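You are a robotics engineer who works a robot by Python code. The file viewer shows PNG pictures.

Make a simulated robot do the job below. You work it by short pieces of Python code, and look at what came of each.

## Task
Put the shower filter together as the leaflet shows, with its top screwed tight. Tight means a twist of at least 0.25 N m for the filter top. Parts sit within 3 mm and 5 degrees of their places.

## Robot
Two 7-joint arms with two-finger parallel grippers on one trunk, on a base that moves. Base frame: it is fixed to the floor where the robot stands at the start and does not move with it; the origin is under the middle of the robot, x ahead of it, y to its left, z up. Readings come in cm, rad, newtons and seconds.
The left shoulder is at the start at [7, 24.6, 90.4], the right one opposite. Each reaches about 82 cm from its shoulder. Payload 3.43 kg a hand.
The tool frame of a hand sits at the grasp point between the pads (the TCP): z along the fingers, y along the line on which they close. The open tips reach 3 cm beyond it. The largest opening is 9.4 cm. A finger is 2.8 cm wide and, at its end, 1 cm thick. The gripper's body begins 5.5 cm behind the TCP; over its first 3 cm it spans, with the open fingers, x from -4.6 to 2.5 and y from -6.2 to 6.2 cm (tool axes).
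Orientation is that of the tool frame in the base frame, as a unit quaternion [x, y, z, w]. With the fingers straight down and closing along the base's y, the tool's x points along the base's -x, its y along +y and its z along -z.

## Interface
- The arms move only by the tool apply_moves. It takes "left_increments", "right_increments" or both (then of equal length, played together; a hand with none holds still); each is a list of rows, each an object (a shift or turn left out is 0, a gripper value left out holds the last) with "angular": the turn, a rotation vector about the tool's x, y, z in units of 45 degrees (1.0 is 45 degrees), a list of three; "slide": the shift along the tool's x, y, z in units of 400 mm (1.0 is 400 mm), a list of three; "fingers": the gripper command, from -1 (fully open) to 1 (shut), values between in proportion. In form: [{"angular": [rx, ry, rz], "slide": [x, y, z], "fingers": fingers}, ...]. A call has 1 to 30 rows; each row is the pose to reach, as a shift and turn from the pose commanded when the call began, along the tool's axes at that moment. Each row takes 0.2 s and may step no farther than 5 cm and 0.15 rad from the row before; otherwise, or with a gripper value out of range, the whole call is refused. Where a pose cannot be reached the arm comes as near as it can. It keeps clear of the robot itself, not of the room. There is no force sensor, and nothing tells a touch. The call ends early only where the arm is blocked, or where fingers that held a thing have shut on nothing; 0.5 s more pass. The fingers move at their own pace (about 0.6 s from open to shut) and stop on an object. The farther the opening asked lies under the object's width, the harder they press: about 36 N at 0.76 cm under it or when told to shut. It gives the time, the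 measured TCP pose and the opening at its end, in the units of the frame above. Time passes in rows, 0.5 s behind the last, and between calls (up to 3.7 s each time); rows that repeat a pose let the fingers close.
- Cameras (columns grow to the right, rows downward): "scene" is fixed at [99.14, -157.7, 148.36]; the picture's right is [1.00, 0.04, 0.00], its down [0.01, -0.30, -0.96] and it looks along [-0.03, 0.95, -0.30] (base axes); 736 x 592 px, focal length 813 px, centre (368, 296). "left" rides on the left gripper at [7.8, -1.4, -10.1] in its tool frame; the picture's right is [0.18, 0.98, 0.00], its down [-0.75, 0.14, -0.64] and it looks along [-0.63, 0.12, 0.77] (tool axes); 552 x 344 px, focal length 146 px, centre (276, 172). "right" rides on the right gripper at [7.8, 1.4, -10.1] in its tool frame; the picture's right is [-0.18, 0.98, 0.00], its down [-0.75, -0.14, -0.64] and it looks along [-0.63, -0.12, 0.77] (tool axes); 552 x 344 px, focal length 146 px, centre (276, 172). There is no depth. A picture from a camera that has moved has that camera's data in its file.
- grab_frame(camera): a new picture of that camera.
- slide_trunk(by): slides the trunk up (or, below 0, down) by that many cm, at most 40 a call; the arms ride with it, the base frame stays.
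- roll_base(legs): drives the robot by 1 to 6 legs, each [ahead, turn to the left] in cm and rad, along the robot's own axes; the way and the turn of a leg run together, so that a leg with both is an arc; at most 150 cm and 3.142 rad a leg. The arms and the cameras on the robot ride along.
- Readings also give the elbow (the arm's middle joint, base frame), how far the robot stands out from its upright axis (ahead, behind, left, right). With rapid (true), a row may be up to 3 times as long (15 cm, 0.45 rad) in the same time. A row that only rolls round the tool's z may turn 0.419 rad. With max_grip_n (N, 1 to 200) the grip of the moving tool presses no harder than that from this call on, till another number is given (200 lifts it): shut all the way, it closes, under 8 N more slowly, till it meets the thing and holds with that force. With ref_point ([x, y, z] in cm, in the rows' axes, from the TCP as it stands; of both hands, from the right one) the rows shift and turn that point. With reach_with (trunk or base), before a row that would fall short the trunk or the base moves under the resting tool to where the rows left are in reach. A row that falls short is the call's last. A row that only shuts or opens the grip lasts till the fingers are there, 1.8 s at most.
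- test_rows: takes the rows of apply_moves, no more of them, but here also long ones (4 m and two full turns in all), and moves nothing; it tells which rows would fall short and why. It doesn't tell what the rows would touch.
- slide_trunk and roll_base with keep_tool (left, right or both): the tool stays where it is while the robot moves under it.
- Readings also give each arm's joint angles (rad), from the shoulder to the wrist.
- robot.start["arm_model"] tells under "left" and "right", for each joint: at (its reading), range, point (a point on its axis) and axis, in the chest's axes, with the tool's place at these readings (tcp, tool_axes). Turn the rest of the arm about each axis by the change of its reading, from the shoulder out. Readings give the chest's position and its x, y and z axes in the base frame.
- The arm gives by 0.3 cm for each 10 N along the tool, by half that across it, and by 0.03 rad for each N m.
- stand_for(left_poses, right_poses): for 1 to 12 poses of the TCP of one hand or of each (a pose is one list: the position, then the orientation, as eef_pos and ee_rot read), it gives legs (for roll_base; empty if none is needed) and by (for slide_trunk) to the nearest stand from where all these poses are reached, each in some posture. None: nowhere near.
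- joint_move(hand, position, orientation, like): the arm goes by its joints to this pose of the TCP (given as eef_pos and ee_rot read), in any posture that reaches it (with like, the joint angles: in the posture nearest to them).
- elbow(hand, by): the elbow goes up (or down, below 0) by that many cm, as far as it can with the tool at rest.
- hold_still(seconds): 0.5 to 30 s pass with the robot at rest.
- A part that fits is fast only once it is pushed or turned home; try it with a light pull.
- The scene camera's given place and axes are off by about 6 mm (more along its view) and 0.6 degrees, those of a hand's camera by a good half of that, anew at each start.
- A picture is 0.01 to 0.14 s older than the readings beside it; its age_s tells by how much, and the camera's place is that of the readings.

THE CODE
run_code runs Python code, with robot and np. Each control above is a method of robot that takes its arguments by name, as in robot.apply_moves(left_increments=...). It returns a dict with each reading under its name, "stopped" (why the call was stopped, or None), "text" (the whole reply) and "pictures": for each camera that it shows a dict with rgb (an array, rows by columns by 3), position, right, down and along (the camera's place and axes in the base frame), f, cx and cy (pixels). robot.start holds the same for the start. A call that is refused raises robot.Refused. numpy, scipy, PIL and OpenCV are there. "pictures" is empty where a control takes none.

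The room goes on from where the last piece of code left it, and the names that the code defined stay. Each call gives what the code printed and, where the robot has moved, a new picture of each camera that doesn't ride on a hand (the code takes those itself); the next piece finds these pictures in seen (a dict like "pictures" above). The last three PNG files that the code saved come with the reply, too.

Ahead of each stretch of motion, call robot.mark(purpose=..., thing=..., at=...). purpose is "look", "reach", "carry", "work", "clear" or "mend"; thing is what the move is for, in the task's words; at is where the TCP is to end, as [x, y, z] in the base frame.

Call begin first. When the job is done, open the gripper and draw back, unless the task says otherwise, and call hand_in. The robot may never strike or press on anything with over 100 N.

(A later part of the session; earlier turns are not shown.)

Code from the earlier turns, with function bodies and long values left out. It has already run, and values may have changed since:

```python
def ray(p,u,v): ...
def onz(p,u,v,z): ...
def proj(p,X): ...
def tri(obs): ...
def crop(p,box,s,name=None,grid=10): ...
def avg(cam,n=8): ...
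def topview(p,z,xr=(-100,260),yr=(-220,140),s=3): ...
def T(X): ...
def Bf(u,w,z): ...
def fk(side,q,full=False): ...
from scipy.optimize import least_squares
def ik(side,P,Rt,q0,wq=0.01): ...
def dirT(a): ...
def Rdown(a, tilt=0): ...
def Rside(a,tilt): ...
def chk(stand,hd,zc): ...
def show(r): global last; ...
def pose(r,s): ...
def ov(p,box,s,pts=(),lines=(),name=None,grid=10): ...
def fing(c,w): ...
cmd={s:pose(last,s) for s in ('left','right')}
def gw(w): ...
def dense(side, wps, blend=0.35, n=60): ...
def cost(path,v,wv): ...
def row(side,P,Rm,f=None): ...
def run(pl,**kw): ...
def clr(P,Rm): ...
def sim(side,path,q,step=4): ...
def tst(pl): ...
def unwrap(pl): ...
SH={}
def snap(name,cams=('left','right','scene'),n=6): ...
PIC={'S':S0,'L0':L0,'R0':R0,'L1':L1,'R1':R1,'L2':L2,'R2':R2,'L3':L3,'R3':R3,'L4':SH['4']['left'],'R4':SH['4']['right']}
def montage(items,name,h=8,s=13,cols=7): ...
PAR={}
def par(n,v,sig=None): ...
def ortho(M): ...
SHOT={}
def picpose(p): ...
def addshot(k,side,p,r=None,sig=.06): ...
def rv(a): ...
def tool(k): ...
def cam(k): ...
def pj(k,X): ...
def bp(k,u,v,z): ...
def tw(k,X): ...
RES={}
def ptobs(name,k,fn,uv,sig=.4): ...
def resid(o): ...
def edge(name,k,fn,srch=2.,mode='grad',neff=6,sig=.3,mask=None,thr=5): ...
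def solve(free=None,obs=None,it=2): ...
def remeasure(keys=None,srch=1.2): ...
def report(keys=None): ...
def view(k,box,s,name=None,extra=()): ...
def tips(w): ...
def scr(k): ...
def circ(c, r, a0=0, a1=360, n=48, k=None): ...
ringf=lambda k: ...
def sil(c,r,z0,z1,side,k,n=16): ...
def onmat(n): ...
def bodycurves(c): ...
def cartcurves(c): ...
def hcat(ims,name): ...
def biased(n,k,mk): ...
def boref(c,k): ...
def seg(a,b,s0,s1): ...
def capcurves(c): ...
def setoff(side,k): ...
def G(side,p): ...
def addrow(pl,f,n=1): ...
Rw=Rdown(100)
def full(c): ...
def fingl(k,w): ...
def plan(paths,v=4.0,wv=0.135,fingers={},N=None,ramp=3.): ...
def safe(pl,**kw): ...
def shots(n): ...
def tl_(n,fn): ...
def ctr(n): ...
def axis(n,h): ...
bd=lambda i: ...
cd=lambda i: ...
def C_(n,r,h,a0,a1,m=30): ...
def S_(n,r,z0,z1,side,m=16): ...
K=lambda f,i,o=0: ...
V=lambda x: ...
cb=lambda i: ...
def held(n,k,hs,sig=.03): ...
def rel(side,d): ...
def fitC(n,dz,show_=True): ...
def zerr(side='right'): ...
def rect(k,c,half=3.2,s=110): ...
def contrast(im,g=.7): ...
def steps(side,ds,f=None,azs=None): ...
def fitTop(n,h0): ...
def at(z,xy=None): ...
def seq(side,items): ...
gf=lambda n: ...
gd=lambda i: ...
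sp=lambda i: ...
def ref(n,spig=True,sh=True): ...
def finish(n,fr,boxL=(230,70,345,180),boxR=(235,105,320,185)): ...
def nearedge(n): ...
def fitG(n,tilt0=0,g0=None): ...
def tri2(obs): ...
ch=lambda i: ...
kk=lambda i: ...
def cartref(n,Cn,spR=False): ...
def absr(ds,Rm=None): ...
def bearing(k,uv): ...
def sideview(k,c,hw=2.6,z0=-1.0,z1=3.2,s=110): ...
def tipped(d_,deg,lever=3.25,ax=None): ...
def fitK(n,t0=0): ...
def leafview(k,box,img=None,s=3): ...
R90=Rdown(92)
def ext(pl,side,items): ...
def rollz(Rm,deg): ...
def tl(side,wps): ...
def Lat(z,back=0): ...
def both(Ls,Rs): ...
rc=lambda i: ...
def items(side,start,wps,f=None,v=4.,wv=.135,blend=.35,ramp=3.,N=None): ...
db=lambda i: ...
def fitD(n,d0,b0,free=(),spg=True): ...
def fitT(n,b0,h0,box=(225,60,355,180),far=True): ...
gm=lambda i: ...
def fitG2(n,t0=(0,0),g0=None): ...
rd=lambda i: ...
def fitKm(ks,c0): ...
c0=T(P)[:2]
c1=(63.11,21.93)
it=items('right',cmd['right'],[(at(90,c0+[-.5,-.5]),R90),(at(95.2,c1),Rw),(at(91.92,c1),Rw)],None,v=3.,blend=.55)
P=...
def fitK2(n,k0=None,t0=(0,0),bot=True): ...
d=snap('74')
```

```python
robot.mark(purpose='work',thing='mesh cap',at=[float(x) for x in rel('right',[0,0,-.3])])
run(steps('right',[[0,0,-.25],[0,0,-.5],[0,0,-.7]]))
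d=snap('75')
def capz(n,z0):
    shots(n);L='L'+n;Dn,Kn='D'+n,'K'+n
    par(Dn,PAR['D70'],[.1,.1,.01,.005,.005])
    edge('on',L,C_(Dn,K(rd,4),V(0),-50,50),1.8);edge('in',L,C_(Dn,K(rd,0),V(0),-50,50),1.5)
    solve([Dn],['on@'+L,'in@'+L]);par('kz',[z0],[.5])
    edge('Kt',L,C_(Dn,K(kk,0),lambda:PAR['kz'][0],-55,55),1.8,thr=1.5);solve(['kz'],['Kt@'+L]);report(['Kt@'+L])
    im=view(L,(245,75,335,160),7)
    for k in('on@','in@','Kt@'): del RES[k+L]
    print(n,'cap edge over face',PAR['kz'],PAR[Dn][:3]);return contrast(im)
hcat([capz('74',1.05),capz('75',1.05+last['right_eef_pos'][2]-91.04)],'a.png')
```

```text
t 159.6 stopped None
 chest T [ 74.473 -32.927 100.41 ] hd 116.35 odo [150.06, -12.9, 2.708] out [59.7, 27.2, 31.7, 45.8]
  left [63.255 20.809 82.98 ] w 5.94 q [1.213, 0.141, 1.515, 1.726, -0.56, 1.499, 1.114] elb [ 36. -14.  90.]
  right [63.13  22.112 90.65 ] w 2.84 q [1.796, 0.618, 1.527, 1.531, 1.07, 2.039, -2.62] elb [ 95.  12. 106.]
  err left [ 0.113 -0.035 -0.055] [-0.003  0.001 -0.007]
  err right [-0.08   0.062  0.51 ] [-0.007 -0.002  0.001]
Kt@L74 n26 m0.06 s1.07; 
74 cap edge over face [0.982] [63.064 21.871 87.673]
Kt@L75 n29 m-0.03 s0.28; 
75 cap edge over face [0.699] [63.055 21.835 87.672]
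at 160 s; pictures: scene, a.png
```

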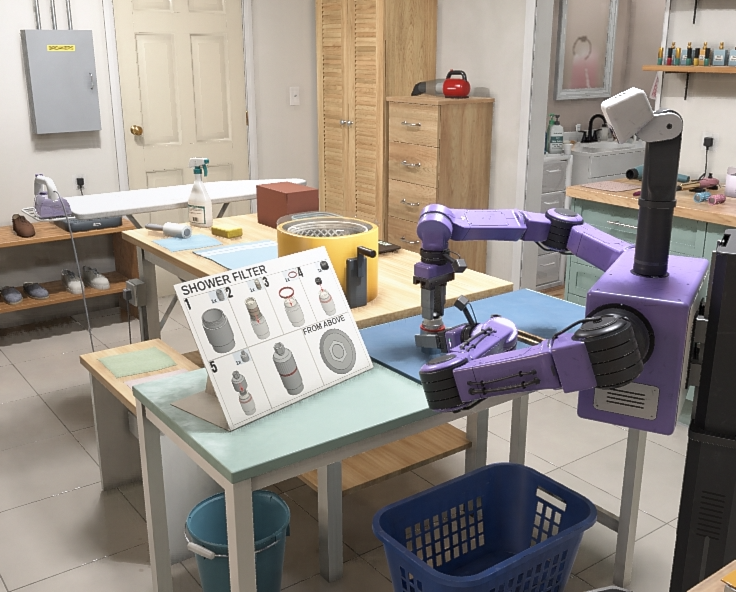

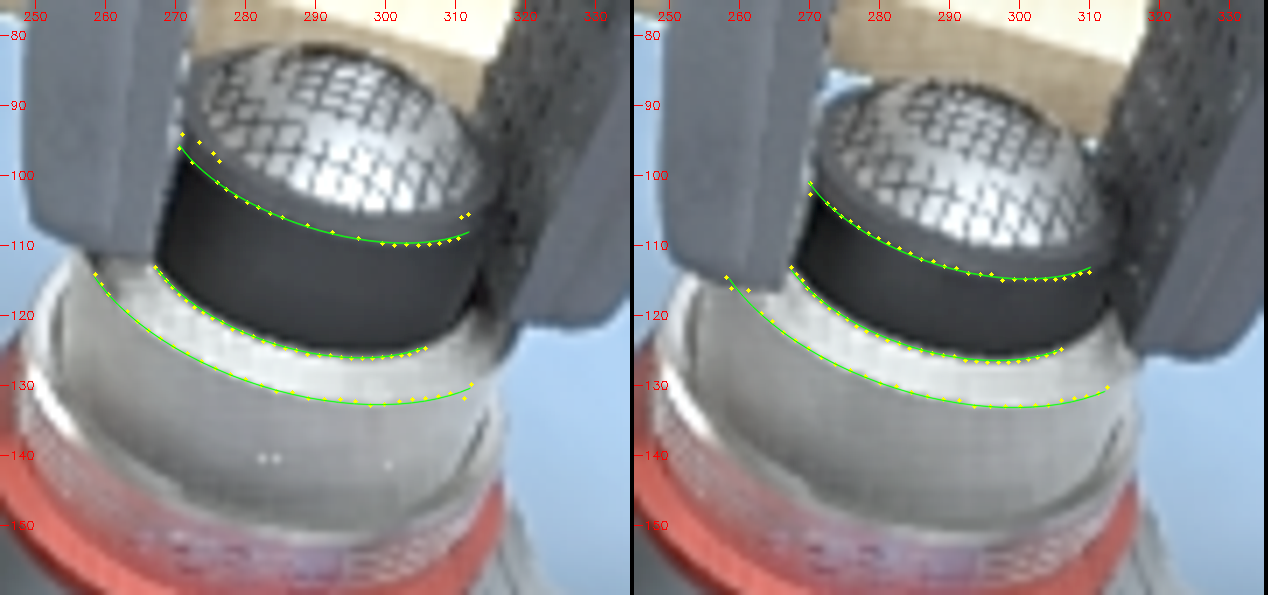

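```python
c0=T(cmd['right'][0])[:2]
run(seq('right',[(at(90.62,c0),Rw,None),(at(90.62,c0),Rw,gw(3.5)),(at(90.95,c0),Rw,gw(3.5))]))
d=snap('76');a=capz('76',.66)
run(seq('right',[(at(90.95,c0),Rw,1.),(at(90.6,c0),Rw,None),(at(90.3,c0),Rw,None)]),max_grip_n=200)
d=snap('77');b=capz('77',.66)
hcat([a,b],'a.png')
```

```text
t 160.8 stopped None
 chest T [ 74.467 -32.871 100.4  ] hd 116.34 odo [150.07, -12.9, 2.708] out [59.9, 27.2, 31.7, 45.7]
  left [63.261 20.817 82.98 ] w 5.94 q [1.215, 0.141, 1.515, 1.73, -0.559, 1.501, 1.11] elb [ 36. -14.  90.]
  right [63.359 21.981 91.03 ] w 3.53 q [1.808, 0.611, 1.52, 1.524, 1.073, 2.053, -2.63] elb [ 95.  13. 106.]
  err left [ 0.12  -0.027 -0.055] [-0.002 -0.001 -0.003]
  err right [ 0.149 -0.069  0.08 ] [-0.002  0.005 -0.001]
Kt@L76 n30 m-0.01 s0.15; 
76 cap edge over face [0.719] [63.073 21.85  87.673]
t 162.1 stopped None
 chest T [ 74.586 -33.043 100.39 ] hd 116.34 odo [150.06, -12.9, 2.708] out [59.7, 27.2, 31.7, 45.7]
  left [63.247 20.815 82.97 ] w 5.94 q [1.213, 0.143, 1.517, 1.726, -0.559, 1.497, 1.114] elb [ 36. -14.  90.]
  right [63.32  21.948 91.01 ] w 2.82 q [1.806, 0.613, 1.52, 1.525, 1.072, 2.046, -2.625] elb [ 95.  13. 106.]
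  err left [ 0.106 -0.029 -0.065] [-0.    -0.    -0.008]
  err right [ 0.11  -0.102  0.71 ] [-0.001 -0.002 -0.001]
Kt@L77 n30 m-0.03 s0.42; 
77 cap edge over face [0.699] [63.099 21.828 87.672]
at 162 s; pictures: scene, a.png
```

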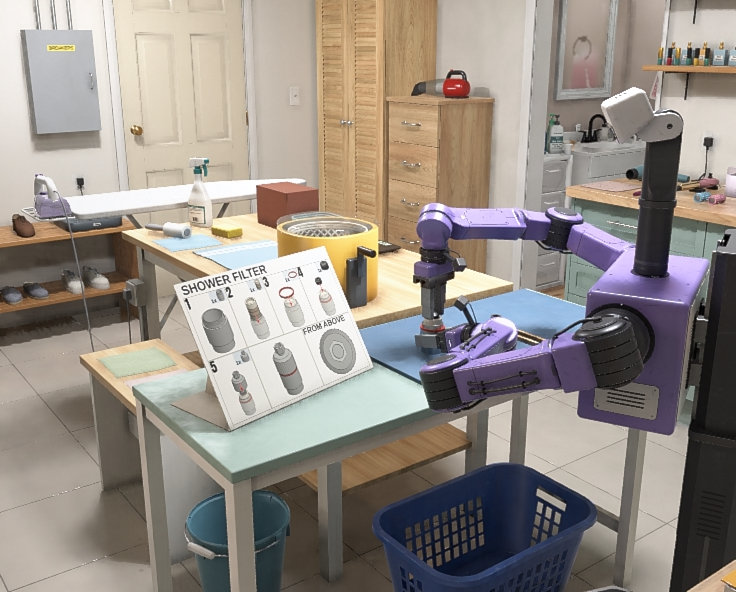

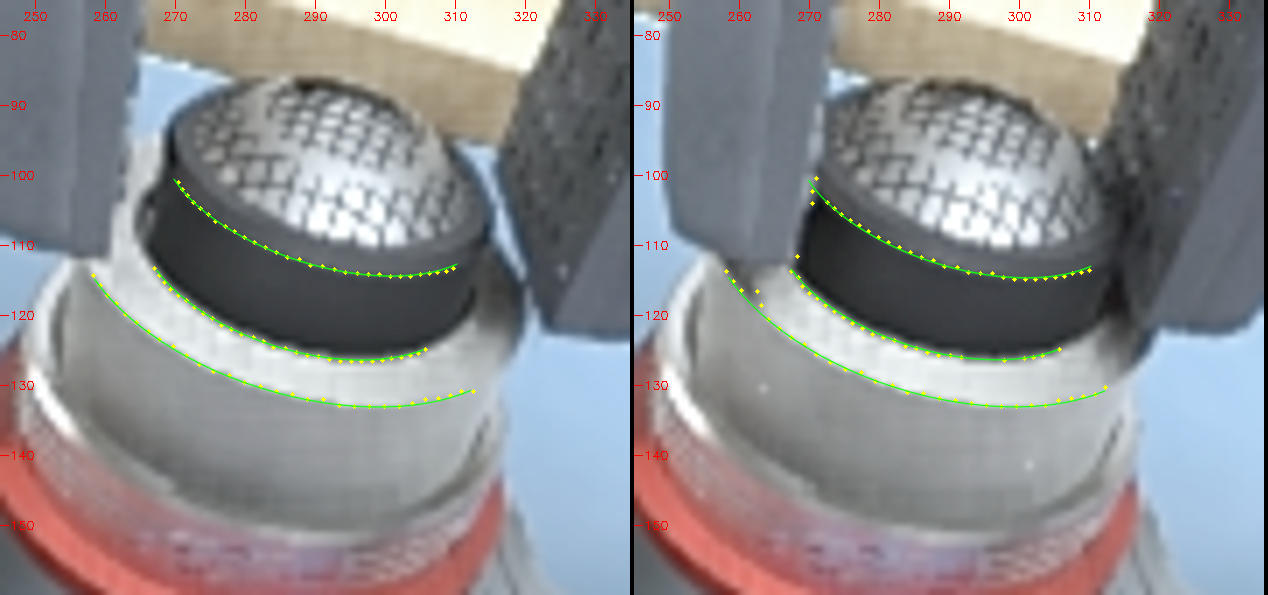

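```python
for k in ['56','66','71','77','54']: shots(k) if 'R'+k not in SHOT else None
ims=[]
for k in ['R77','R54','R66','R71','L77']:
    pts=pj(k,np.vstack([circ([79.8,18.2,79.1],3.3),circ([79.8,18.2,83],3.3),circ([79.8,18.2,86],1.8)]));print(k,cam(k)[0].round(1),pts.min(0).round(),pts.max(0).round())
hcat([contrast(crop(PIC['R77'],(60,35,185,135),7)),contrast(crop(PIC['L77'],(405,185,535,295),7))],'a.png')
hcat([contrast(crop(PIC['R54'],(140,30,230,110),9)),contrast(crop(PIC['L56'],(405,185,535,295),7))],'b.png')
for k in ['4','5','6','7','8']:
    if 'right' in SH[k]: print(k,cam('R'+k)[0].round(1),pj('R'+k,[79.8,18.2,82]))
```

```text
R77 [ 63.2  14.1 100.6] [76. 60.] [177. 128.]
R54 [ 63.1  14.2 111.3] [151.  58.] [205. 105.]
R66 [78.9 24.3 91.8] [ -5722. -33923.] [ 71026. 181408.]
R71 [70.  23.6 92.8] [-690. -612.] [154.  40.]
L77 [62.8 13.1 92.7] [391. 204.] [569. 297.]
4 [103.4  21.2 105.1] [[  327.694 -1532.05 ]]
5 [103.6  22.5  98.6] [[ 291.772 1861.588]]
6 [ 90.6  21.6 107.2] [[ 312.262 -115.269]]
7 [96.7 21.6 96.3] [[ 1489.337 -4725.529]]
8 [96.4 21.7 99.3] [[ 529.784 -921.241]]
at 162 s; pictures: a.png, b.png
```

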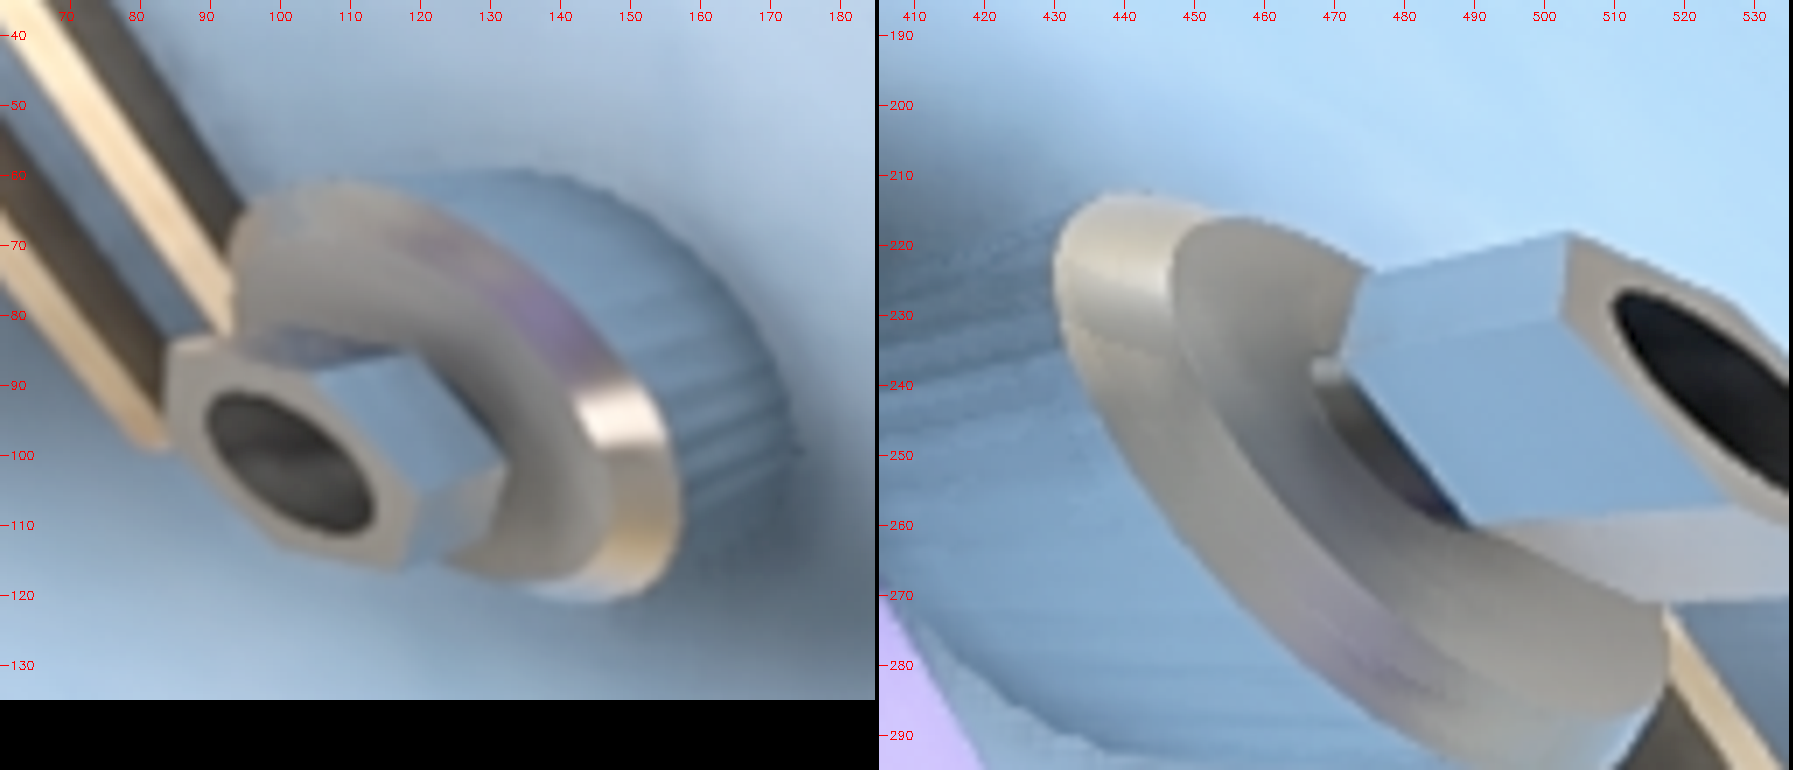

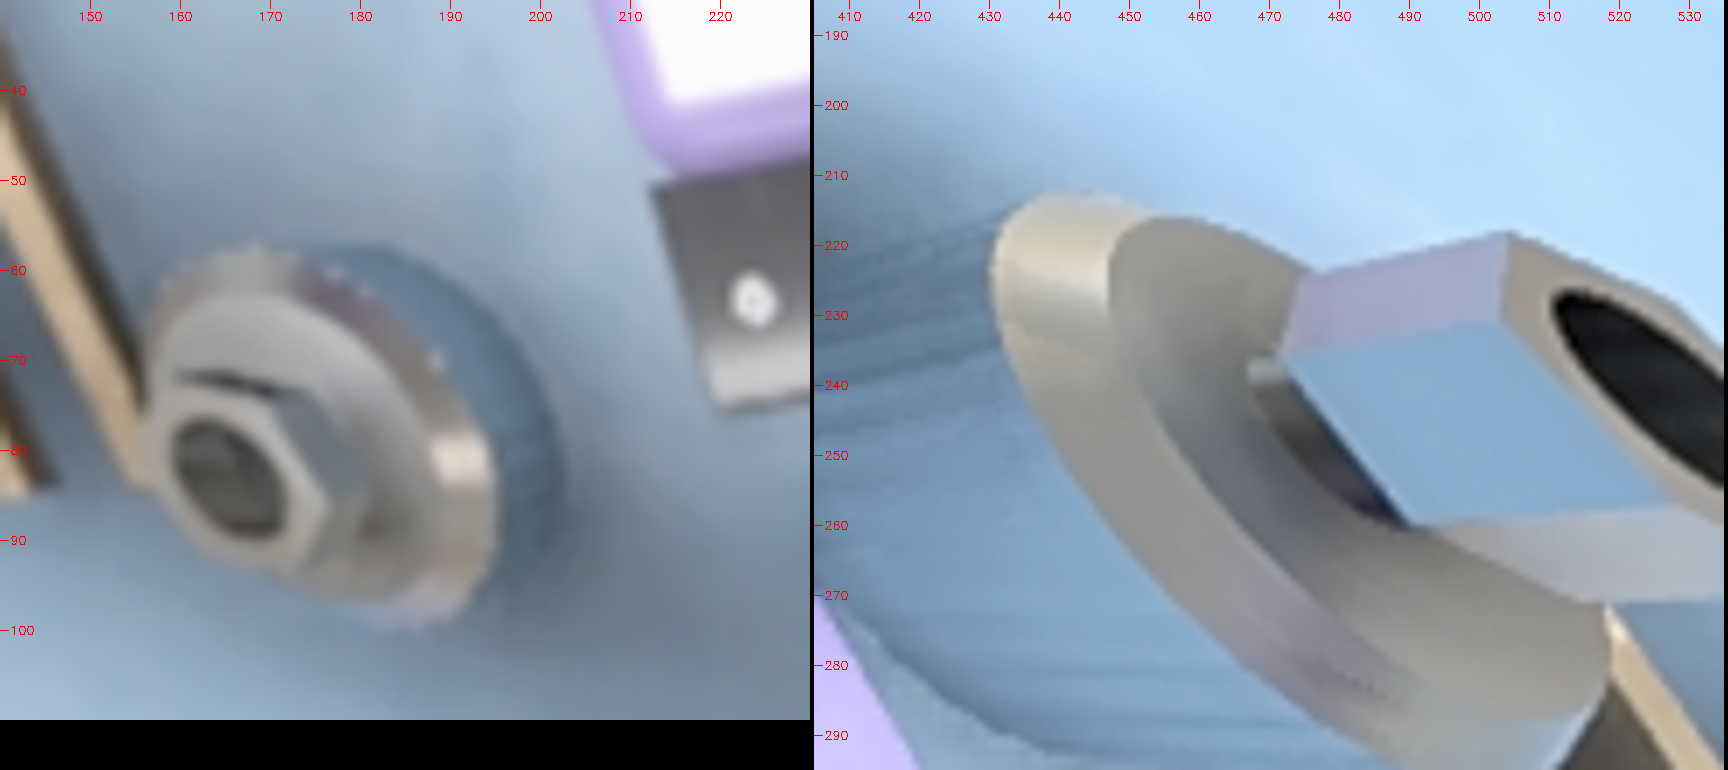

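```python
man={'R77':dict(bot=[(136,59.3),(151,64.5),(163,74.5),(171,87)],sh=[(110,61),(130,67),(144,82),(156,98),(155,117),(145,121)],fl=[(147,106),(142,95),(138,118)],hole=[(89.5,96),(95,91),(113,106),(108,111.5),(105,94.5),(96,106.5)]),
'L77':dict(bot=[(410,273),(424,285),(440,292)],sh=[(430,223),(441,212.8),(437,247),(452,269),(475,290)],fl=[(447,226),(456,216),(456,250),(475,271),(510,287),(518,278)],hole=[(510,229),(514,226.5),(520,243),(530,235)]),
'R54':dict(bot=[(183,57.5),(195,64),(202,78)],sh=[(168,57),(180,61),(192,74),(195,88),(187,99.5)],fl=[(168,62.6),(180,68),(188,80)],hole=[(159,81),(163,76.3),(172,85),(168,90)])}
def f(x):
    out=[]
    for k,m in man.items():
        for nm,(r_,h_) in dict(bot=(x[2],0),sh=(x[2],x[3]),fl=(x[4],x[5]),hole=(x[6],x[7])).items():
            out+=[np.linalg.norm(bp(k,u,v,79.15+h_)[:2]-x[:2])-r_ for u,v in m[nm]]
    return out
s_=least_squares(f,[79.8,18.2,2.95,3.4,2.4,4,.9,6.5]);print(s_.x,np.std(s_.fun))
x=s_.x;par('Tm',[x[0],x[1],79.15,0,0],[.5,.5,.05,1e-4,1e-4]);par('td',x[2:],.3);td=lambda i:PAR['td'][i]
def topedges(k,Tn,srch=2,bot=True,hole=True,ab=70):
    if bot: edge('tb',k,C_(Tn,K(td,0),V(0),-ab,ab),srch,thr=3)
    edge('ts',k,C_(Tn,K(td,0),K(td,1),-70,70),srch,thr=3);edge('tf',k,C_(Tn,K(td,2),K(td,3),-80,80),srch,thr=3)
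    if hole: edge('th',k,C_(Tn,K(td,4),K(td,5),-180,180),srch)
ks=['R77','L77','R54','R56','R65']
for k in ks: topedges(k,'Tm')
keys=[k for k in RES if k.split('@')[0] in('tb','ts','tf','th')]
solve(['Tm','td']+['sh_'+k for k in ks],keys);report(keys);print(PAR['Tm'],PAR['td'])
hcat([view('R77',(60,35,185,135),7),view('L77',(405,185,552,310),6)],'a.png')
for k in keys: del RES[k]
print(bp('R54',155,85,80.5),bp('R54',140,47,80.5),bp('R77',81,99,80.5))
print(robot.start['arm_model']['right'])
```

```text
[79.636 17.757  2.973  3.515  2.372  4.266  0.906  6.61 ] 0.06425445357110857
tb@R77 n30 m-0.02 s0.42; ts@R77 n30 m0.03 s0.16; tf@R77 n28 m-0.13 s0.56; th@R77 n30 m-0.05 s0.21; tb@L77 n25 m0.06 s0.92; ts@L77 n30 m-0.09 s0.47; tf@L77 n29 m-0.00 s0.11; th@L77 n30 m-0.03 s0.21; tb@R54 n30 m-0.10 s0.31; ts@R54 n29 m0.08 s0.54; tf@R54 n27 m0.14 s0.26; th@R54 n30 m-0.13 s0.12; tb@R56 n29 m-0.16 s0.57; ts@R56 n29 m-0.03 s0.27; tf@R56 n25 m0.22 s0.46; th@R56 n30 m-0.12 s0.11; tb@R65 n26 m-0.05 s0.23; ts@R65 n30 m0.03 s0.21; tf@R65 n30 m-0.06 s0.59; th@R65 n30 m-0.00 s0.15; 
[79.631 17.787 79.158  0.    -0.   ] [2.973 3.573 2.387 4.259 0.904 6.553]
[85.079 18.737 80.5  ] [84.632 13.464 80.5  ] [87.777 18.697 80.5  ]
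{'at': [2.62986, 0.40125, 1.30917, 1.62001, 1.78914, 2.15251, -2.72219], 'range': [[-1.15192, 2.96706], [-0.40143, 2.56563], [-2.56563, 2.56563], [0.03491, 2.51327], [-2.86234, 2.86234], [-2.86234, 2.86234], [-3.00197, 3.00197]], 'point': [[6.99, -17.72, 0.01], [6.99, -24.64, 0.01], [10.9, -28.03, 6.98], [21.25, -33.31, 23.85], [26.8, -24.63, 28.0], [35.61, -3.99, 31.7], [35.61, -3.99, 26.2]], 'axis': [[0.0, -1.0, -0.0001], [0.872, 0.0, -0.4895], [0.4506, -0.3907, 0.8027], [-0.7929, 0.238, 0.561], [0.3875, 0.9074, 0.1627], [-0.3524, 0.7913, -0.4996], [0.0003, 0.0009, -1.0]], 'slides': [False, False, False, False, False, False, False], 'tcp': [35.62, -3.97, 12.7], 'tool_axes': [[-1.0, 0.0001, -0.0003], [0.0001, 1.0, 0.0009], [0.0003, 0.0009, -1.0]]}
at 162 s; pictures: a.png
```

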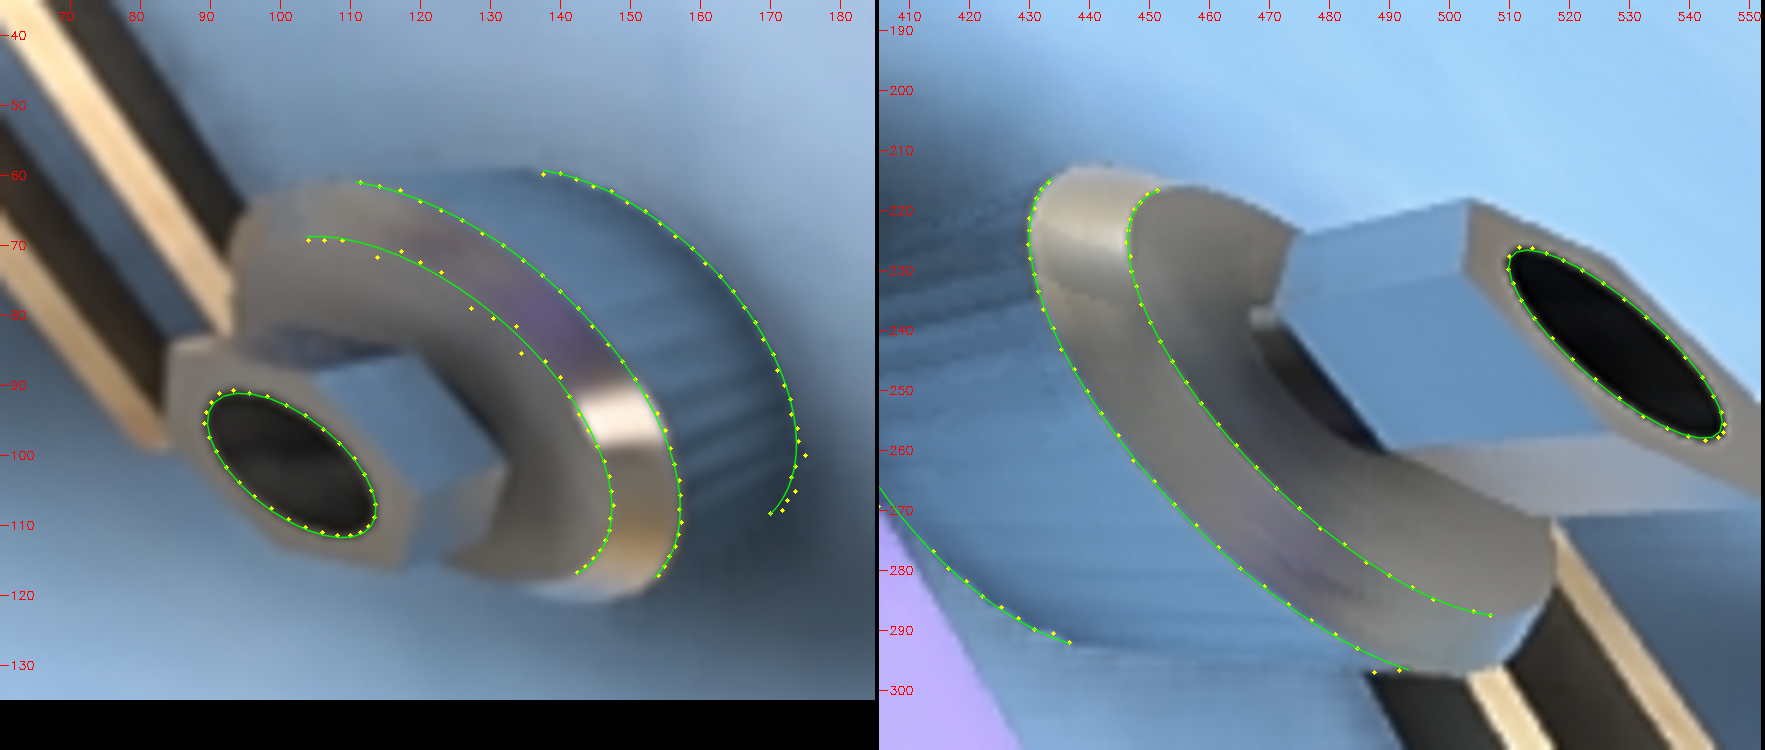

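```python
c1=(63.13,21.97)
tl('right',[(at(90.0,c1),Rdown(a)) for a in [100,116]+list(range(100,-221,-20))])
txy=(79.7,17.8)
tl('right',[(at(94,c1),Rw),(at(91,txy),Rdown(90)),(at(83.7,txy),Rdown(90)),(at(95,txy),Rdown(95)),(at(96,c1),Rdown(115))])
# height of rails and of the left camera housing
def tri(a,b):
    A=[];B=[]
    for k,(u,v) in(a,b):
        C=cam(k)[0];d_=bp(k,u,v,80)-C;d_/=np.linalg.norm(d_);M=np.eye(3)-np.outer(d_,d_);A.append(M);B.append(M@C)
    return np.linalg.lstsq(np.vstack(A),np.concatenate(B),rcond=None)[0]
hcat([contrast(crop(PIC['R54'],(105,10,215,110),8)),crop(PIC['S77'],(400,250,490,360),8)],'a.png')
print(pj('S77',[[63.1,22,95.5],[63.1,22,96.5],[63.1,14.3,95.5],[62.8,13,92.7],[62.8,13,95]]))
```

```text
every row is in reach
every row is in reach
[[433.827 284.767]
 [433.936 280.625]
 [456.231 292.706]
 [458.727 306.263]
 [459.081 296.471]]
at 162 s; pictures: scene, a.png
```

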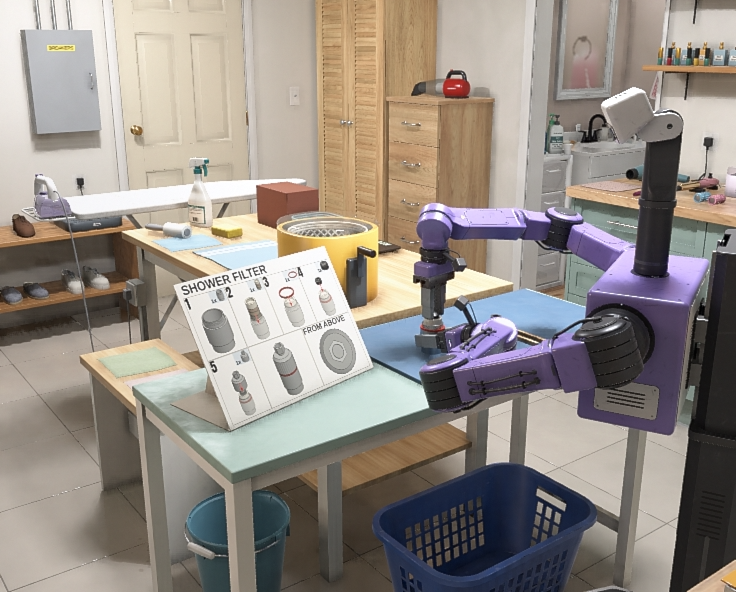

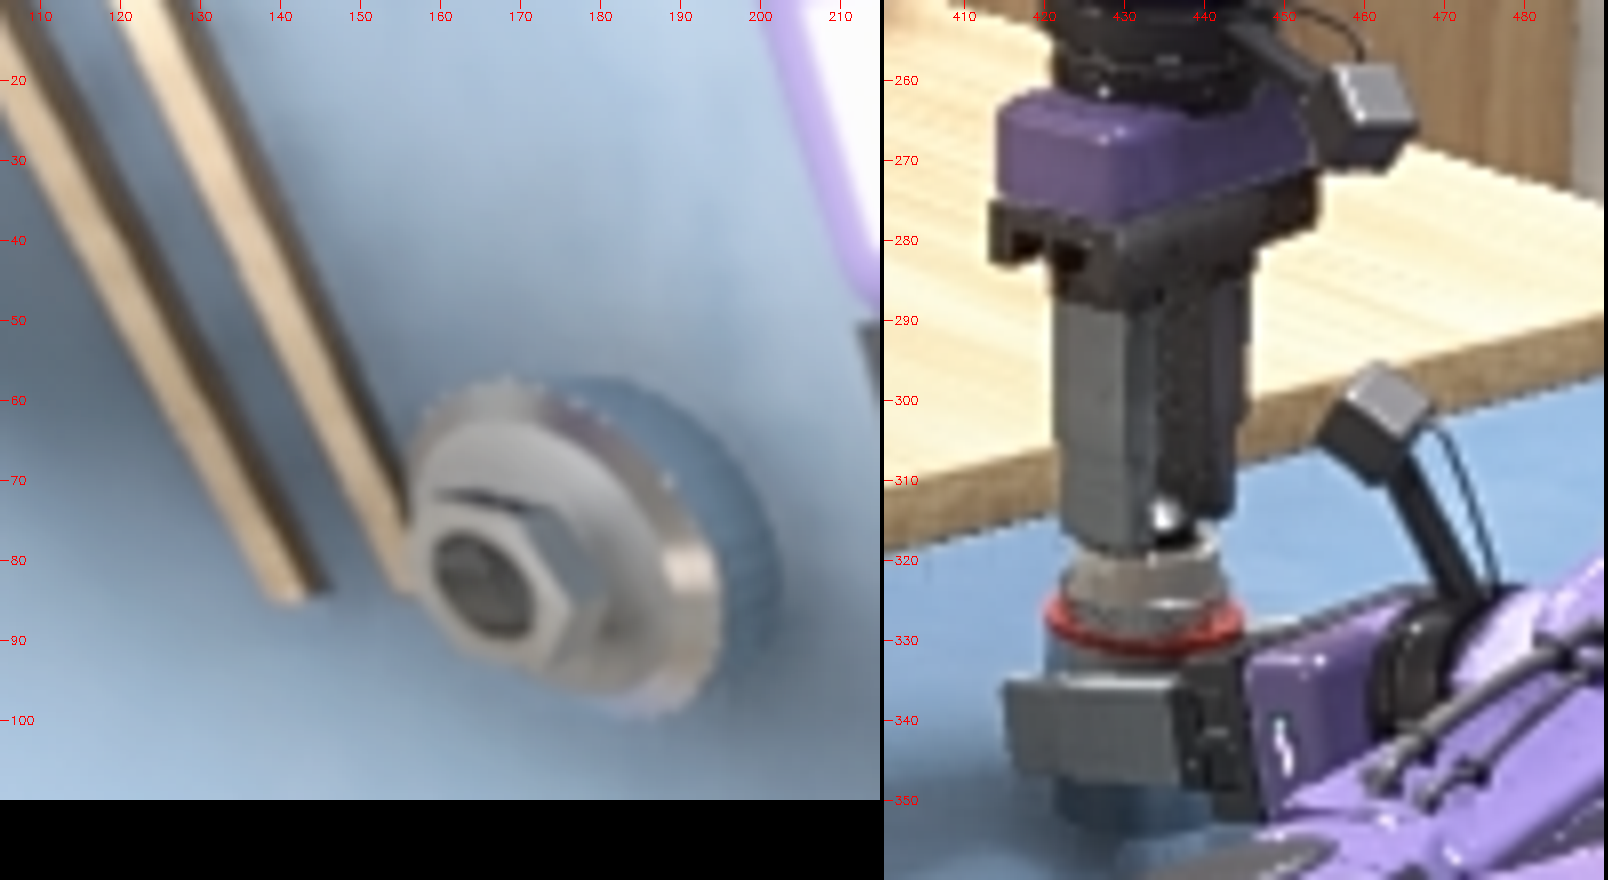

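```python
c0=T(cmd['right'][0])[:2];f=gw(7.2);RT=Rdown(92)
print(bp('R54',155,67,79.15),bp('R54',143,38,79.15))
robot.mark(purpose='clear',thing='mesh cap',at=[float(x) for x in at(90.95,c0)])
run(seq('right',[(at(90.92,c0),Rw,None),(at(90.92,c0),Rw,gw(4.2))]))
robot.mark(purpose='reach',thing='filter top',at=[float(x) for x in at(83.75,txy)])
it=items('right',cmd['right'],[(at(95,c0),Rw),(at(91.5,txy),RT),(at(83.68,txy),RT)],f,v=3.6,blend=.45)
for P,_,_ in it: print(T(P).round(1),end=' ')
safe(seq('right',it))
d=snap('78');shots('78')
topedges('R78','Tm',2.5,ab=50);keys=[k for k in RES if k.endswith('@R78')]
par('Tm',PAR['Tm'],[.3,.3,.05,1e-4,1e-4]);solve(['Tm','sh_R78'],keys);report(keys);P,Rt=tool('R78');print(PAR['Tm'],P,Rt.T@(PAR['Tm'][:3]-P))
hcat([view('R78',(230,105,325,205),8),crop(d['left'],(230,70,345,180),7)],'a.png')
for k in keys: del RES[k]
```

```text
[84.543 16.159 79.15 ] [84.427 12.338 79.15 ]
t 162.8 stopped None
 chest T [ 74.59  -32.893 100.37 ] hd 116.35 odo [150.06, -12.9, 2.708] out [59.7, 27.2, 31.7, 45.7]
  left [63.261 20.817 82.99 ] w 5.94 q [1.215, 0.141, 1.515, 1.73, -0.559, 1.501, 1.108] elb [ 36. -14.  90.]
  right [63.32  21.948 90.98 ] w 4.21 q [1.808, 0.613, 1.52, 1.529, 1.073, 2.044, -2.623] elb [ 95.  13. 106.]
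  err left [ 0.12  -0.027 -0.045] [-0.003  0.002 -0.003]
  err right [ 0.11  -0.102  0.06 ] [ 0.    -0.004 -0.001]
[63.2 22.  92.1] [63.5 22.  94.3] [66.7 21.2 94.3] [69.9 20.3 93.6] [73.1 19.5 92.9] [76.4 18.7 92.2] [79.1 17.9 90.4] [79.7 17.8 87.1] [79.7 17.8 84.8] [79.7 17.8 83.7] {'right_increments': 10} every row is in reach
t 165.3 stopped None
 chest T [ 74.597 -32.885 100.35 ] hd 116.34 odo [150.06, -12.9, 2.708] out [57.6, 27.2, 31.7, 57.7]
  left [63.261 20.817 82.98 ] w 5.94 q [1.215, 0.143, 1.515, 1.73, -0.559, 1.501, 1.108] elb [ 36. -14.  90.]
  right [79.496 17.672 83.6  ] w 7.22 q [1.759, 1.223, 1.433, 2.105, 1.023, 1.918, -2.464] elb [112.   7. 102.]
  err left [ 0.12  -0.027 -0.055] [ 0.     0.001 -0.004]
  err right [-0.204 -0.128 -0.08 ] [ 0.005 -0.003 -0.007]
tb@R78 n29 m-0.13 s0.65; ts@R78 n29 m0.07 s0.45; tf@R78 n30 m0.21 s0.23; th@R78 n28 m-0.29 s0.55; 
[79.616 17.698 79.103  0.    -0.   ] [79.559 17.726 83.715] [ 0.041 -0.036  4.613]
at 165 s; pictures: scene, a.png
```

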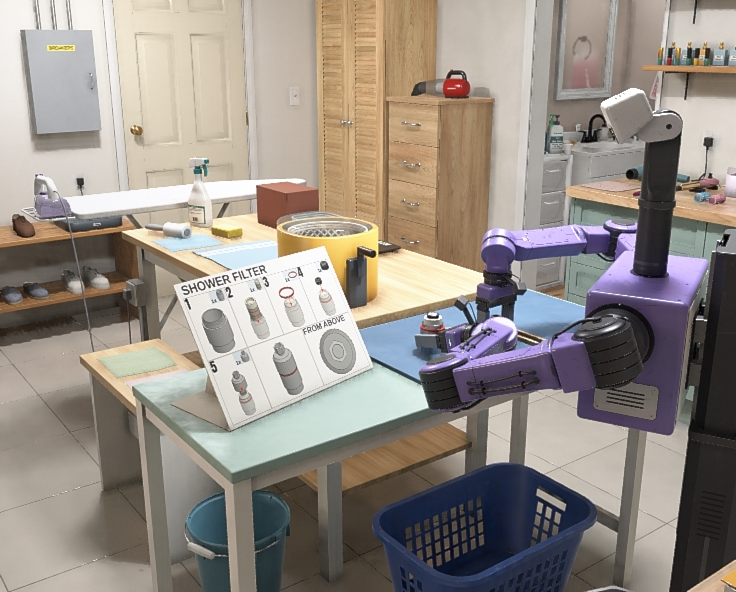

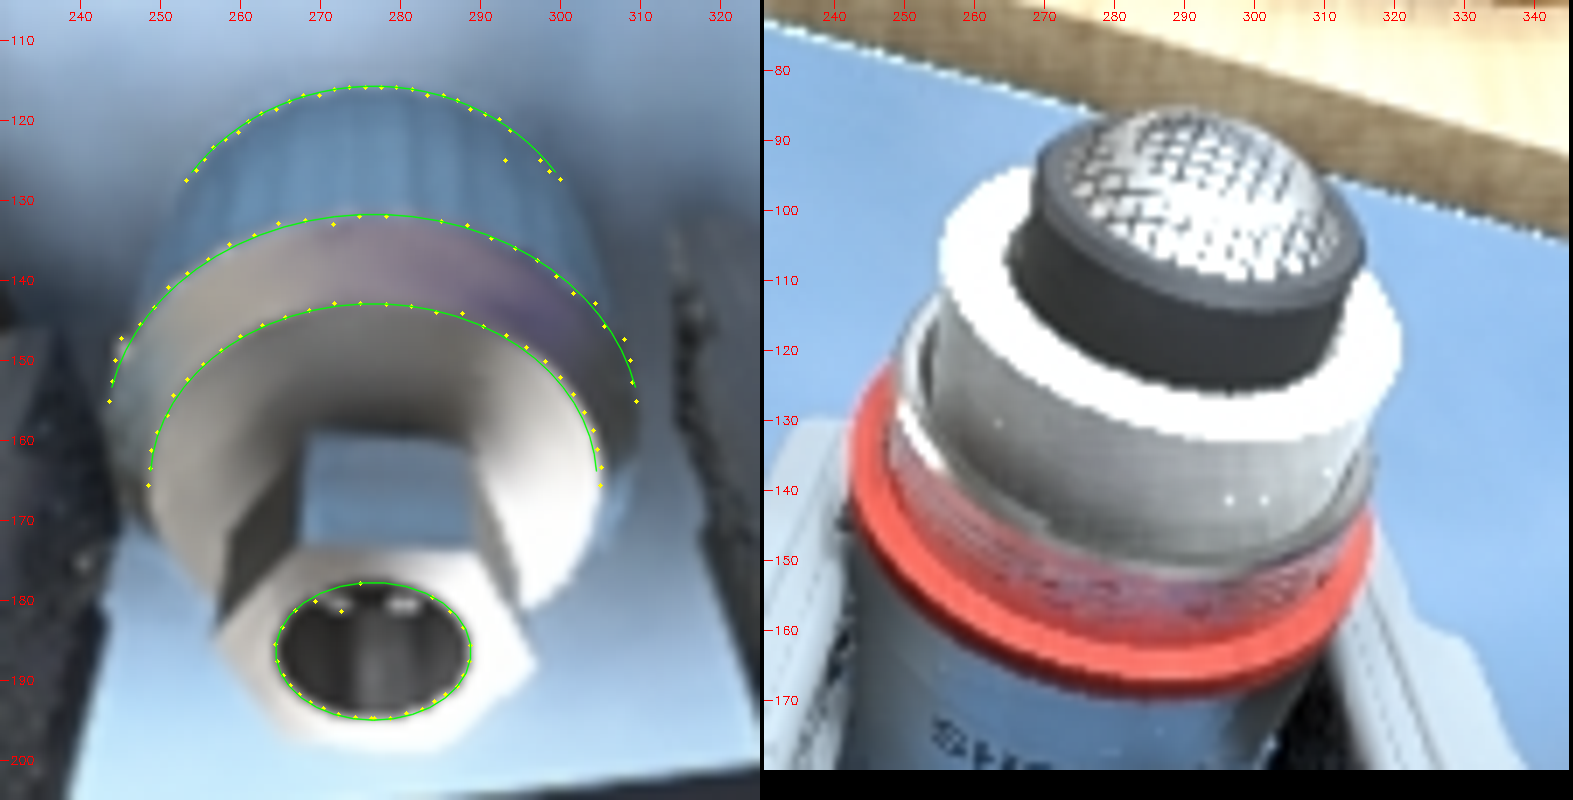

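```python
run(seq('right',[(*cmd['right'],1.)]),max_grip_n=16)
assert 5.6<last['right_grip_width']<6.2
d=snap('79',('right',))
c1=(63.15,21.98);A0=115;RA=Rdown(A0)
robot.mark(purpose='carry',thing='filter top',at=[float(x) for x in at(90.8,c1)])
it=items('right',cmd['right'],[(at(93.5,(79.0,18.0)),Rdown(96)),(at(97.3,c1),RA),(at(92.8,c1),RA)],None,v=3.2,blend=.5)
for P,_,_ in it: print(T(P).round(1),end=' ')
safe(seq('right',it))
d=snap('80')
def fitP(n,t0=None,ring=True):
    shots(n);L,Rr='L'+n,'R'+n;Gn,Tn='G'+n,'T'+n
    par(Gn,PAR['Gs'],[.1,.1,.02,.004,.004])
    P,Rt=tool(Rr);par(Tn,np.r_[tw(Rr,[.04,0,4.55])[0] if t0 is None else t0,-Rt[0,2],-Rt[1,2]],[.2,.2,.1,.01,.01])
    edge('gb',L,C_(Gn,K(gd,1),V(0),-60,60),1.5)
    if ring: edge('otn',L,C_(Gn,K(gd,1),K(gd,2),-50,50),1.3,neff=3);edge('gb',Rr,C_(Gn,K(gd,1),V(0),-50,50),1.5)
    topedges(Rr,Tn,2,ab=50);edge('tb',L,C_(Tn,K(td,0),V(0),-65,65),3.5,thr=3)
    for sg in(-1,1): edge('Ts%d'%sg,L,S_(Tn,K(td,0),.1,1.2,sg),2,neff=3,thr=3)
    finish(n,[Gn,Tn,'sh_'+L,'sh_'+Rr],(225,50,360,180),(235,95,320,200))
    P,Rt=tool(Rr);print('top bottom - mouth',axis(Tn,0)-axis(Gn,1.31)-GO,'tilt',PAR[Tn][3:],'in tool',Rt.T@(PAR[Tn][:3]-P),'tcp',P,'ring',PAR[Gn])
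# seated ring as reference, with its offset to the neck
shots('70');shots('78');par('Gs',np.r_[axis('B61',bd(5)),PAR['B61'][3:]],[.1,.1,.02,.005,.005]);par('B78',PAR['B61'],[.1,.1,.01,.003,.003])
edge('gb','L78',C_('Gs',K(gd,1),V(0),-65,65),1.5);edge('otn','L78',C_('Gs',K(gd,1),K(gd,2),-100,100),1.3)
edge('rim','L78',C_('B78',K(bd,0,-.03),K(bd,4),-90,90),1.2)
for sg in(-1,1): edge('nk%d'%sg,'L78',C_('B78',K(bd,1),K(bd,4,-.08),sg*80,sg*115),1.5,neff=4)
keys=[k for k in RES if k.endswith('@L78')];solve(['Gs','B78'],keys);report(keys);view('L78',(235,100,325,178),10,name='b.png')
for k in keys: del RES[k]
GO=axis('B78',bd(4))-axis('Gs',1.31);print(PAR['Gs'],axis('B78',bd(4)),GO)
fitP('80')
```

```text
t 166.3 stopped None
 chest T [ 74.597 -32.885 100.35 ] hd 116.35 odo [150.06, -12.9, 2.708] out [57.6, 27.2, 31.7, 57.7]
  left [63.261 20.817 82.98 ] w 5.94 q [1.215, 0.143, 1.515, 1.73, -0.559, 1.503, 1.108] elb [ 36. -14.  90.]
  right [79.509 17.688 83.63 ] w 5.94 q [1.761, 1.223, 1.433, 2.105, 1.025, 1.92, -2.461] elb [112.   7. 102.]
  err left [ 0.12  -0.027 -0.055] [-0.002 -0.001 -0.003]
  err right [-0.191 -0.112 -0.05 ] [ 0.004 -0.002 -0.   ]
[79.6 17.8 84.7] [79.5 17.9 86.9] [79.1 18.  90. ] [77.7 18.3 92.8] [75.  19.  94.4] [72.  19.8 95.2] [69.  20.5 95.9] [66.  21.3 96.6] [63.3 21.9 96. ] [63.2 22.  93.9] [63.2 22.  92.8] {'right_increments': 11} every row is in reach
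t 169.0 stopped None
 chest T [ 74.589 -32.879 100.36 ] hd 116.34 odo [150.06, -12.9, 2.708] out [59.7, 27.2, 31.7, 45.5]
  left [63.261 20.817 82.98 ] w 5.94 q [1.215, 0.143, 1.515, 1.73, -0.559, 1.501, 1.11] elb [ 36. -14.  90.]
  right [63.028 21.951 92.86 ] w 5.94 q [1.854, 0.602, 1.508, 1.51, 1.096, 2.068, -2.901] elb [ 95.  13. 107.]
  err left [ 0.12  -0.027 -0.055] [-0.003  0.002 -0.003]
  err right [-0.122 -0.029  0.06 ] [-0.001 -0.004  0.003]
gb@L78 n20 m-0.02 s0.64; otn@L78 n26 m-0.01 s0.40; rim@L78 n26 m0.04 s0.34; nk-1@L78 n23 m0.46 s0.42; nk1@L78 n13 m-0.13 s0.80; 
[63.054 21.952 85.032  0.012  0.015] [63.094 21.956 86.345] [ 0.025 -0.015  0.003]
gb@L80 n24 m0.09 s0.38; otn@L80 n26 m0.18 s0.22; gb@R80 n29 m-0.39 s0.28; tb@R80 n28 m0.20 s0.47; ts@R80 n26 m-0.05 s0.46; tf@R80 n29 m0.08 s0.25; th@R80 n30 m-0.18 s0.13; tb@L80 n29 m-0.21 s0.42; Ts-1@L80 n11 m0.41 s0.38; Ts1@L80 n16 m-0.14 s0.27; 
top bottom - mouth [ 0.001 -0.081  2.   ] tilt [ 0.    -0.007] in tool [ 0.028 -0.033  4.533] tcp [63.055 21.933 92.86 ] ring [63.046 22.015 85.014  0.012  0.012]
at 169 s; pictures: scene, b.png, a.png
```

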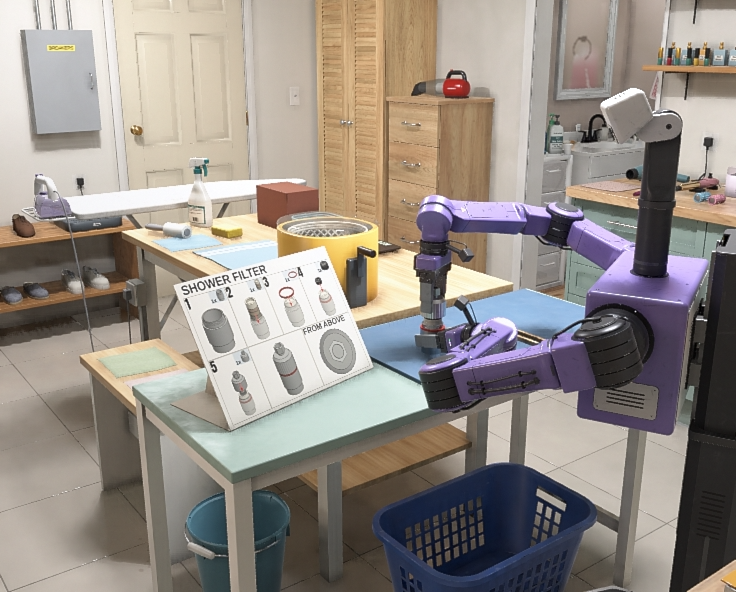

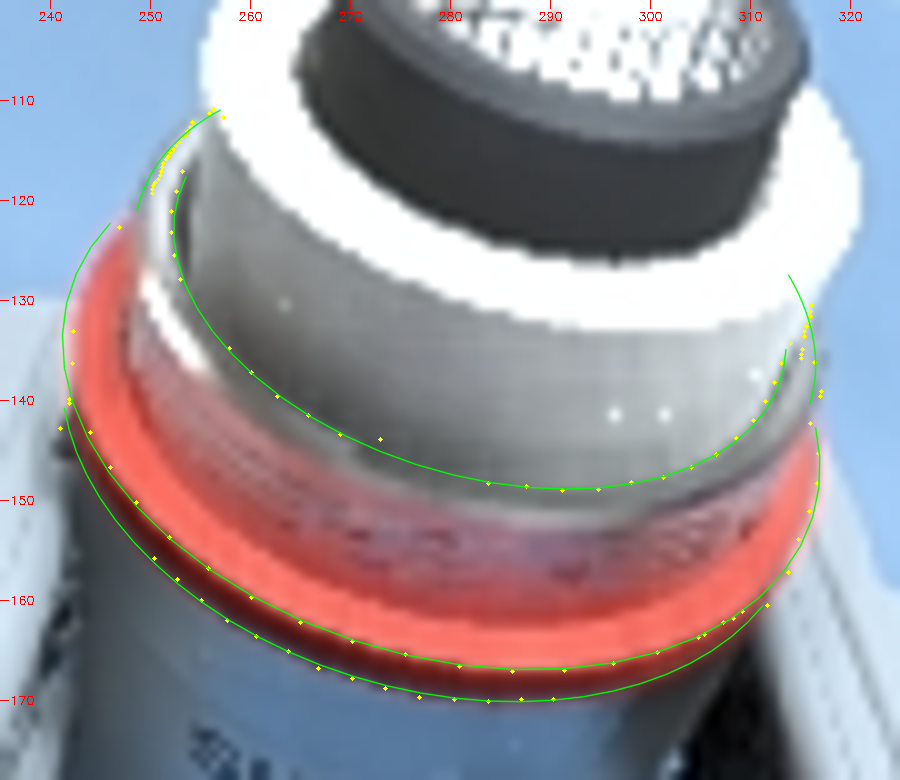

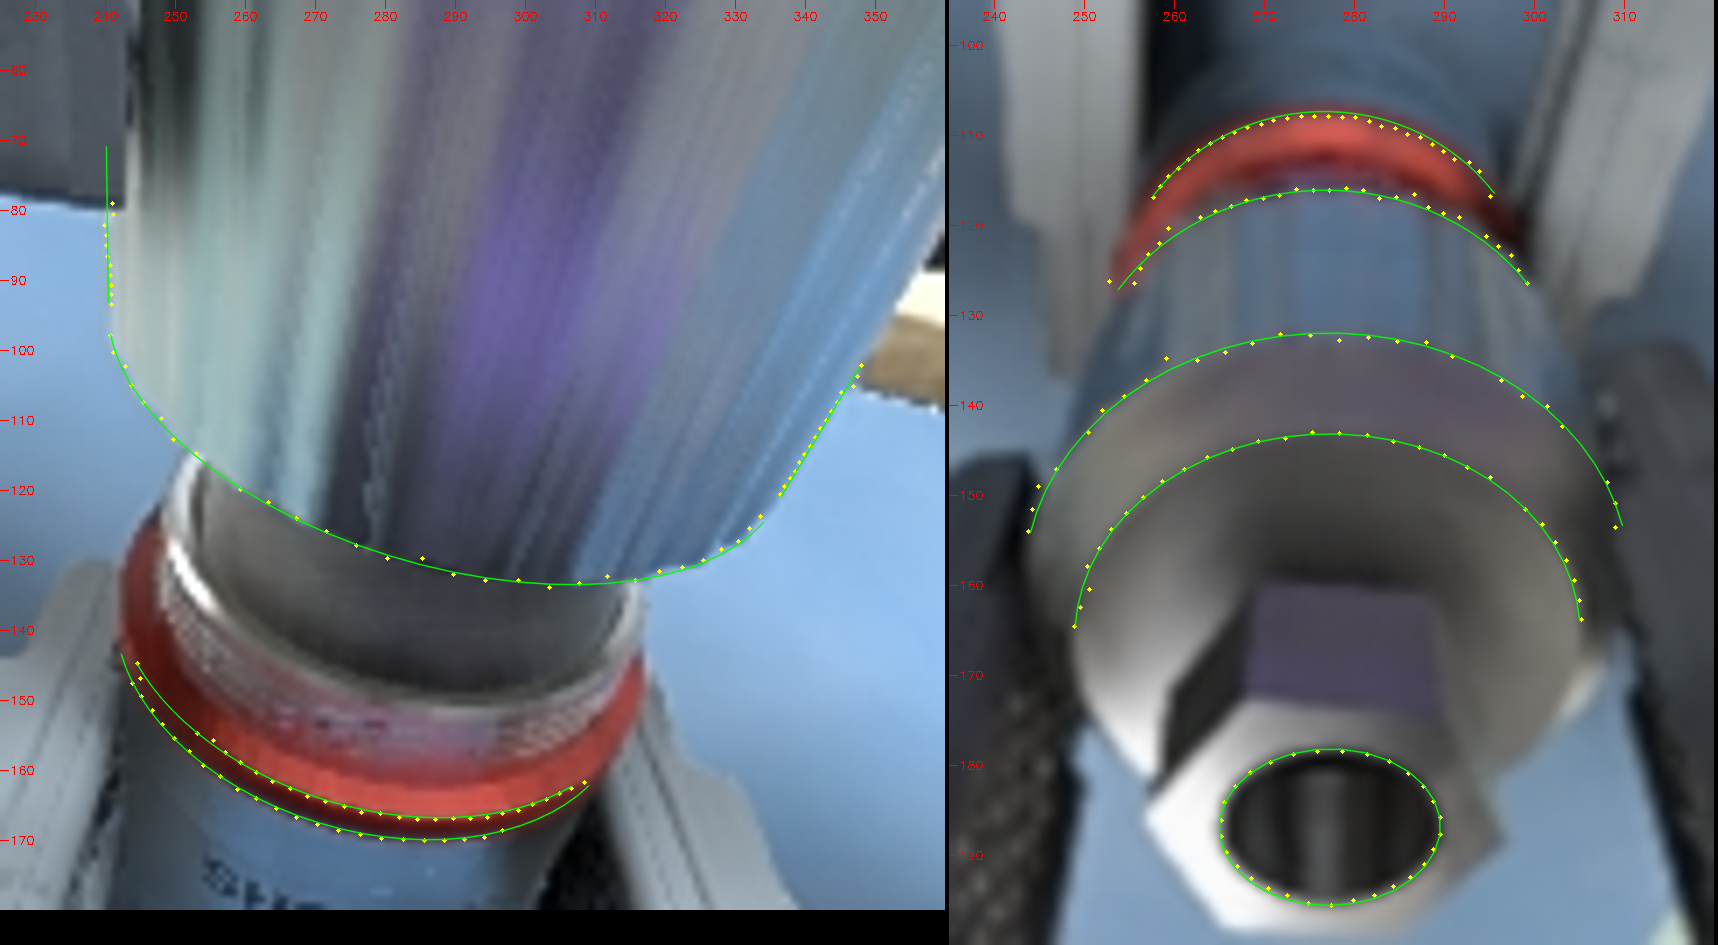

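```python
run(steps('right',[[0,.02,-.55],[0,.03,-1.25],[0,.03,-1.75],[0,.03,-2.05],[0,.03,-2.28]]))
d=snap('81');fitP('81',ring=False)
```

```text
t 170.5 stopped None
 chest T [ 74.587 -32.865 100.36 ] hd 116.35 odo [150.06, -12.9, 2.708] out [59.8, 27.2, 31.7, 45.8]
  left [63.297 20.814 82.99 ] w 5.94 q [1.216, 0.141, 1.515, 1.73, -0.559, 1.503, 1.107] elb [ 36. -14.  90.]
  right [63.042 21.952 90.44 ] w 5.94 q [1.813, 0.614, 1.503, 1.532, 1.091, 2.023, -2.871] elb [ 95.  13. 106.]
  err left [ 0.155 -0.03  -0.045] [-0.004 -0.001 -0.003]
  err right [-0.108 -0.058 -0.08 ] [-0.003 -0.003  0.003]
gb@L81 n29 m0.00 s0.42; tb@R81 n29 m-0.04 s0.47; ts@R81 n28 m-0.31 s0.46; tf@R81 n28 m-0.02 s0.19; th@R81 n30 m-0.11 s0.22; tb@L81 n25 m-0.12 s0.60; Ts-1@L81 n15 m-0.86 s0.59; Ts1@L81 n16 m0.17 s0.10; 
top bottom - mouth [-0.048 -0.063 -0.242] tilt [-0.004  0.006] in tool [ 0.106 -0.031  4.541] tcp [63.031 21.943 90.644] ring [63.098 21.927 85.032  0.012  0.014]
at 170 s; pictures: scene, a.png
```

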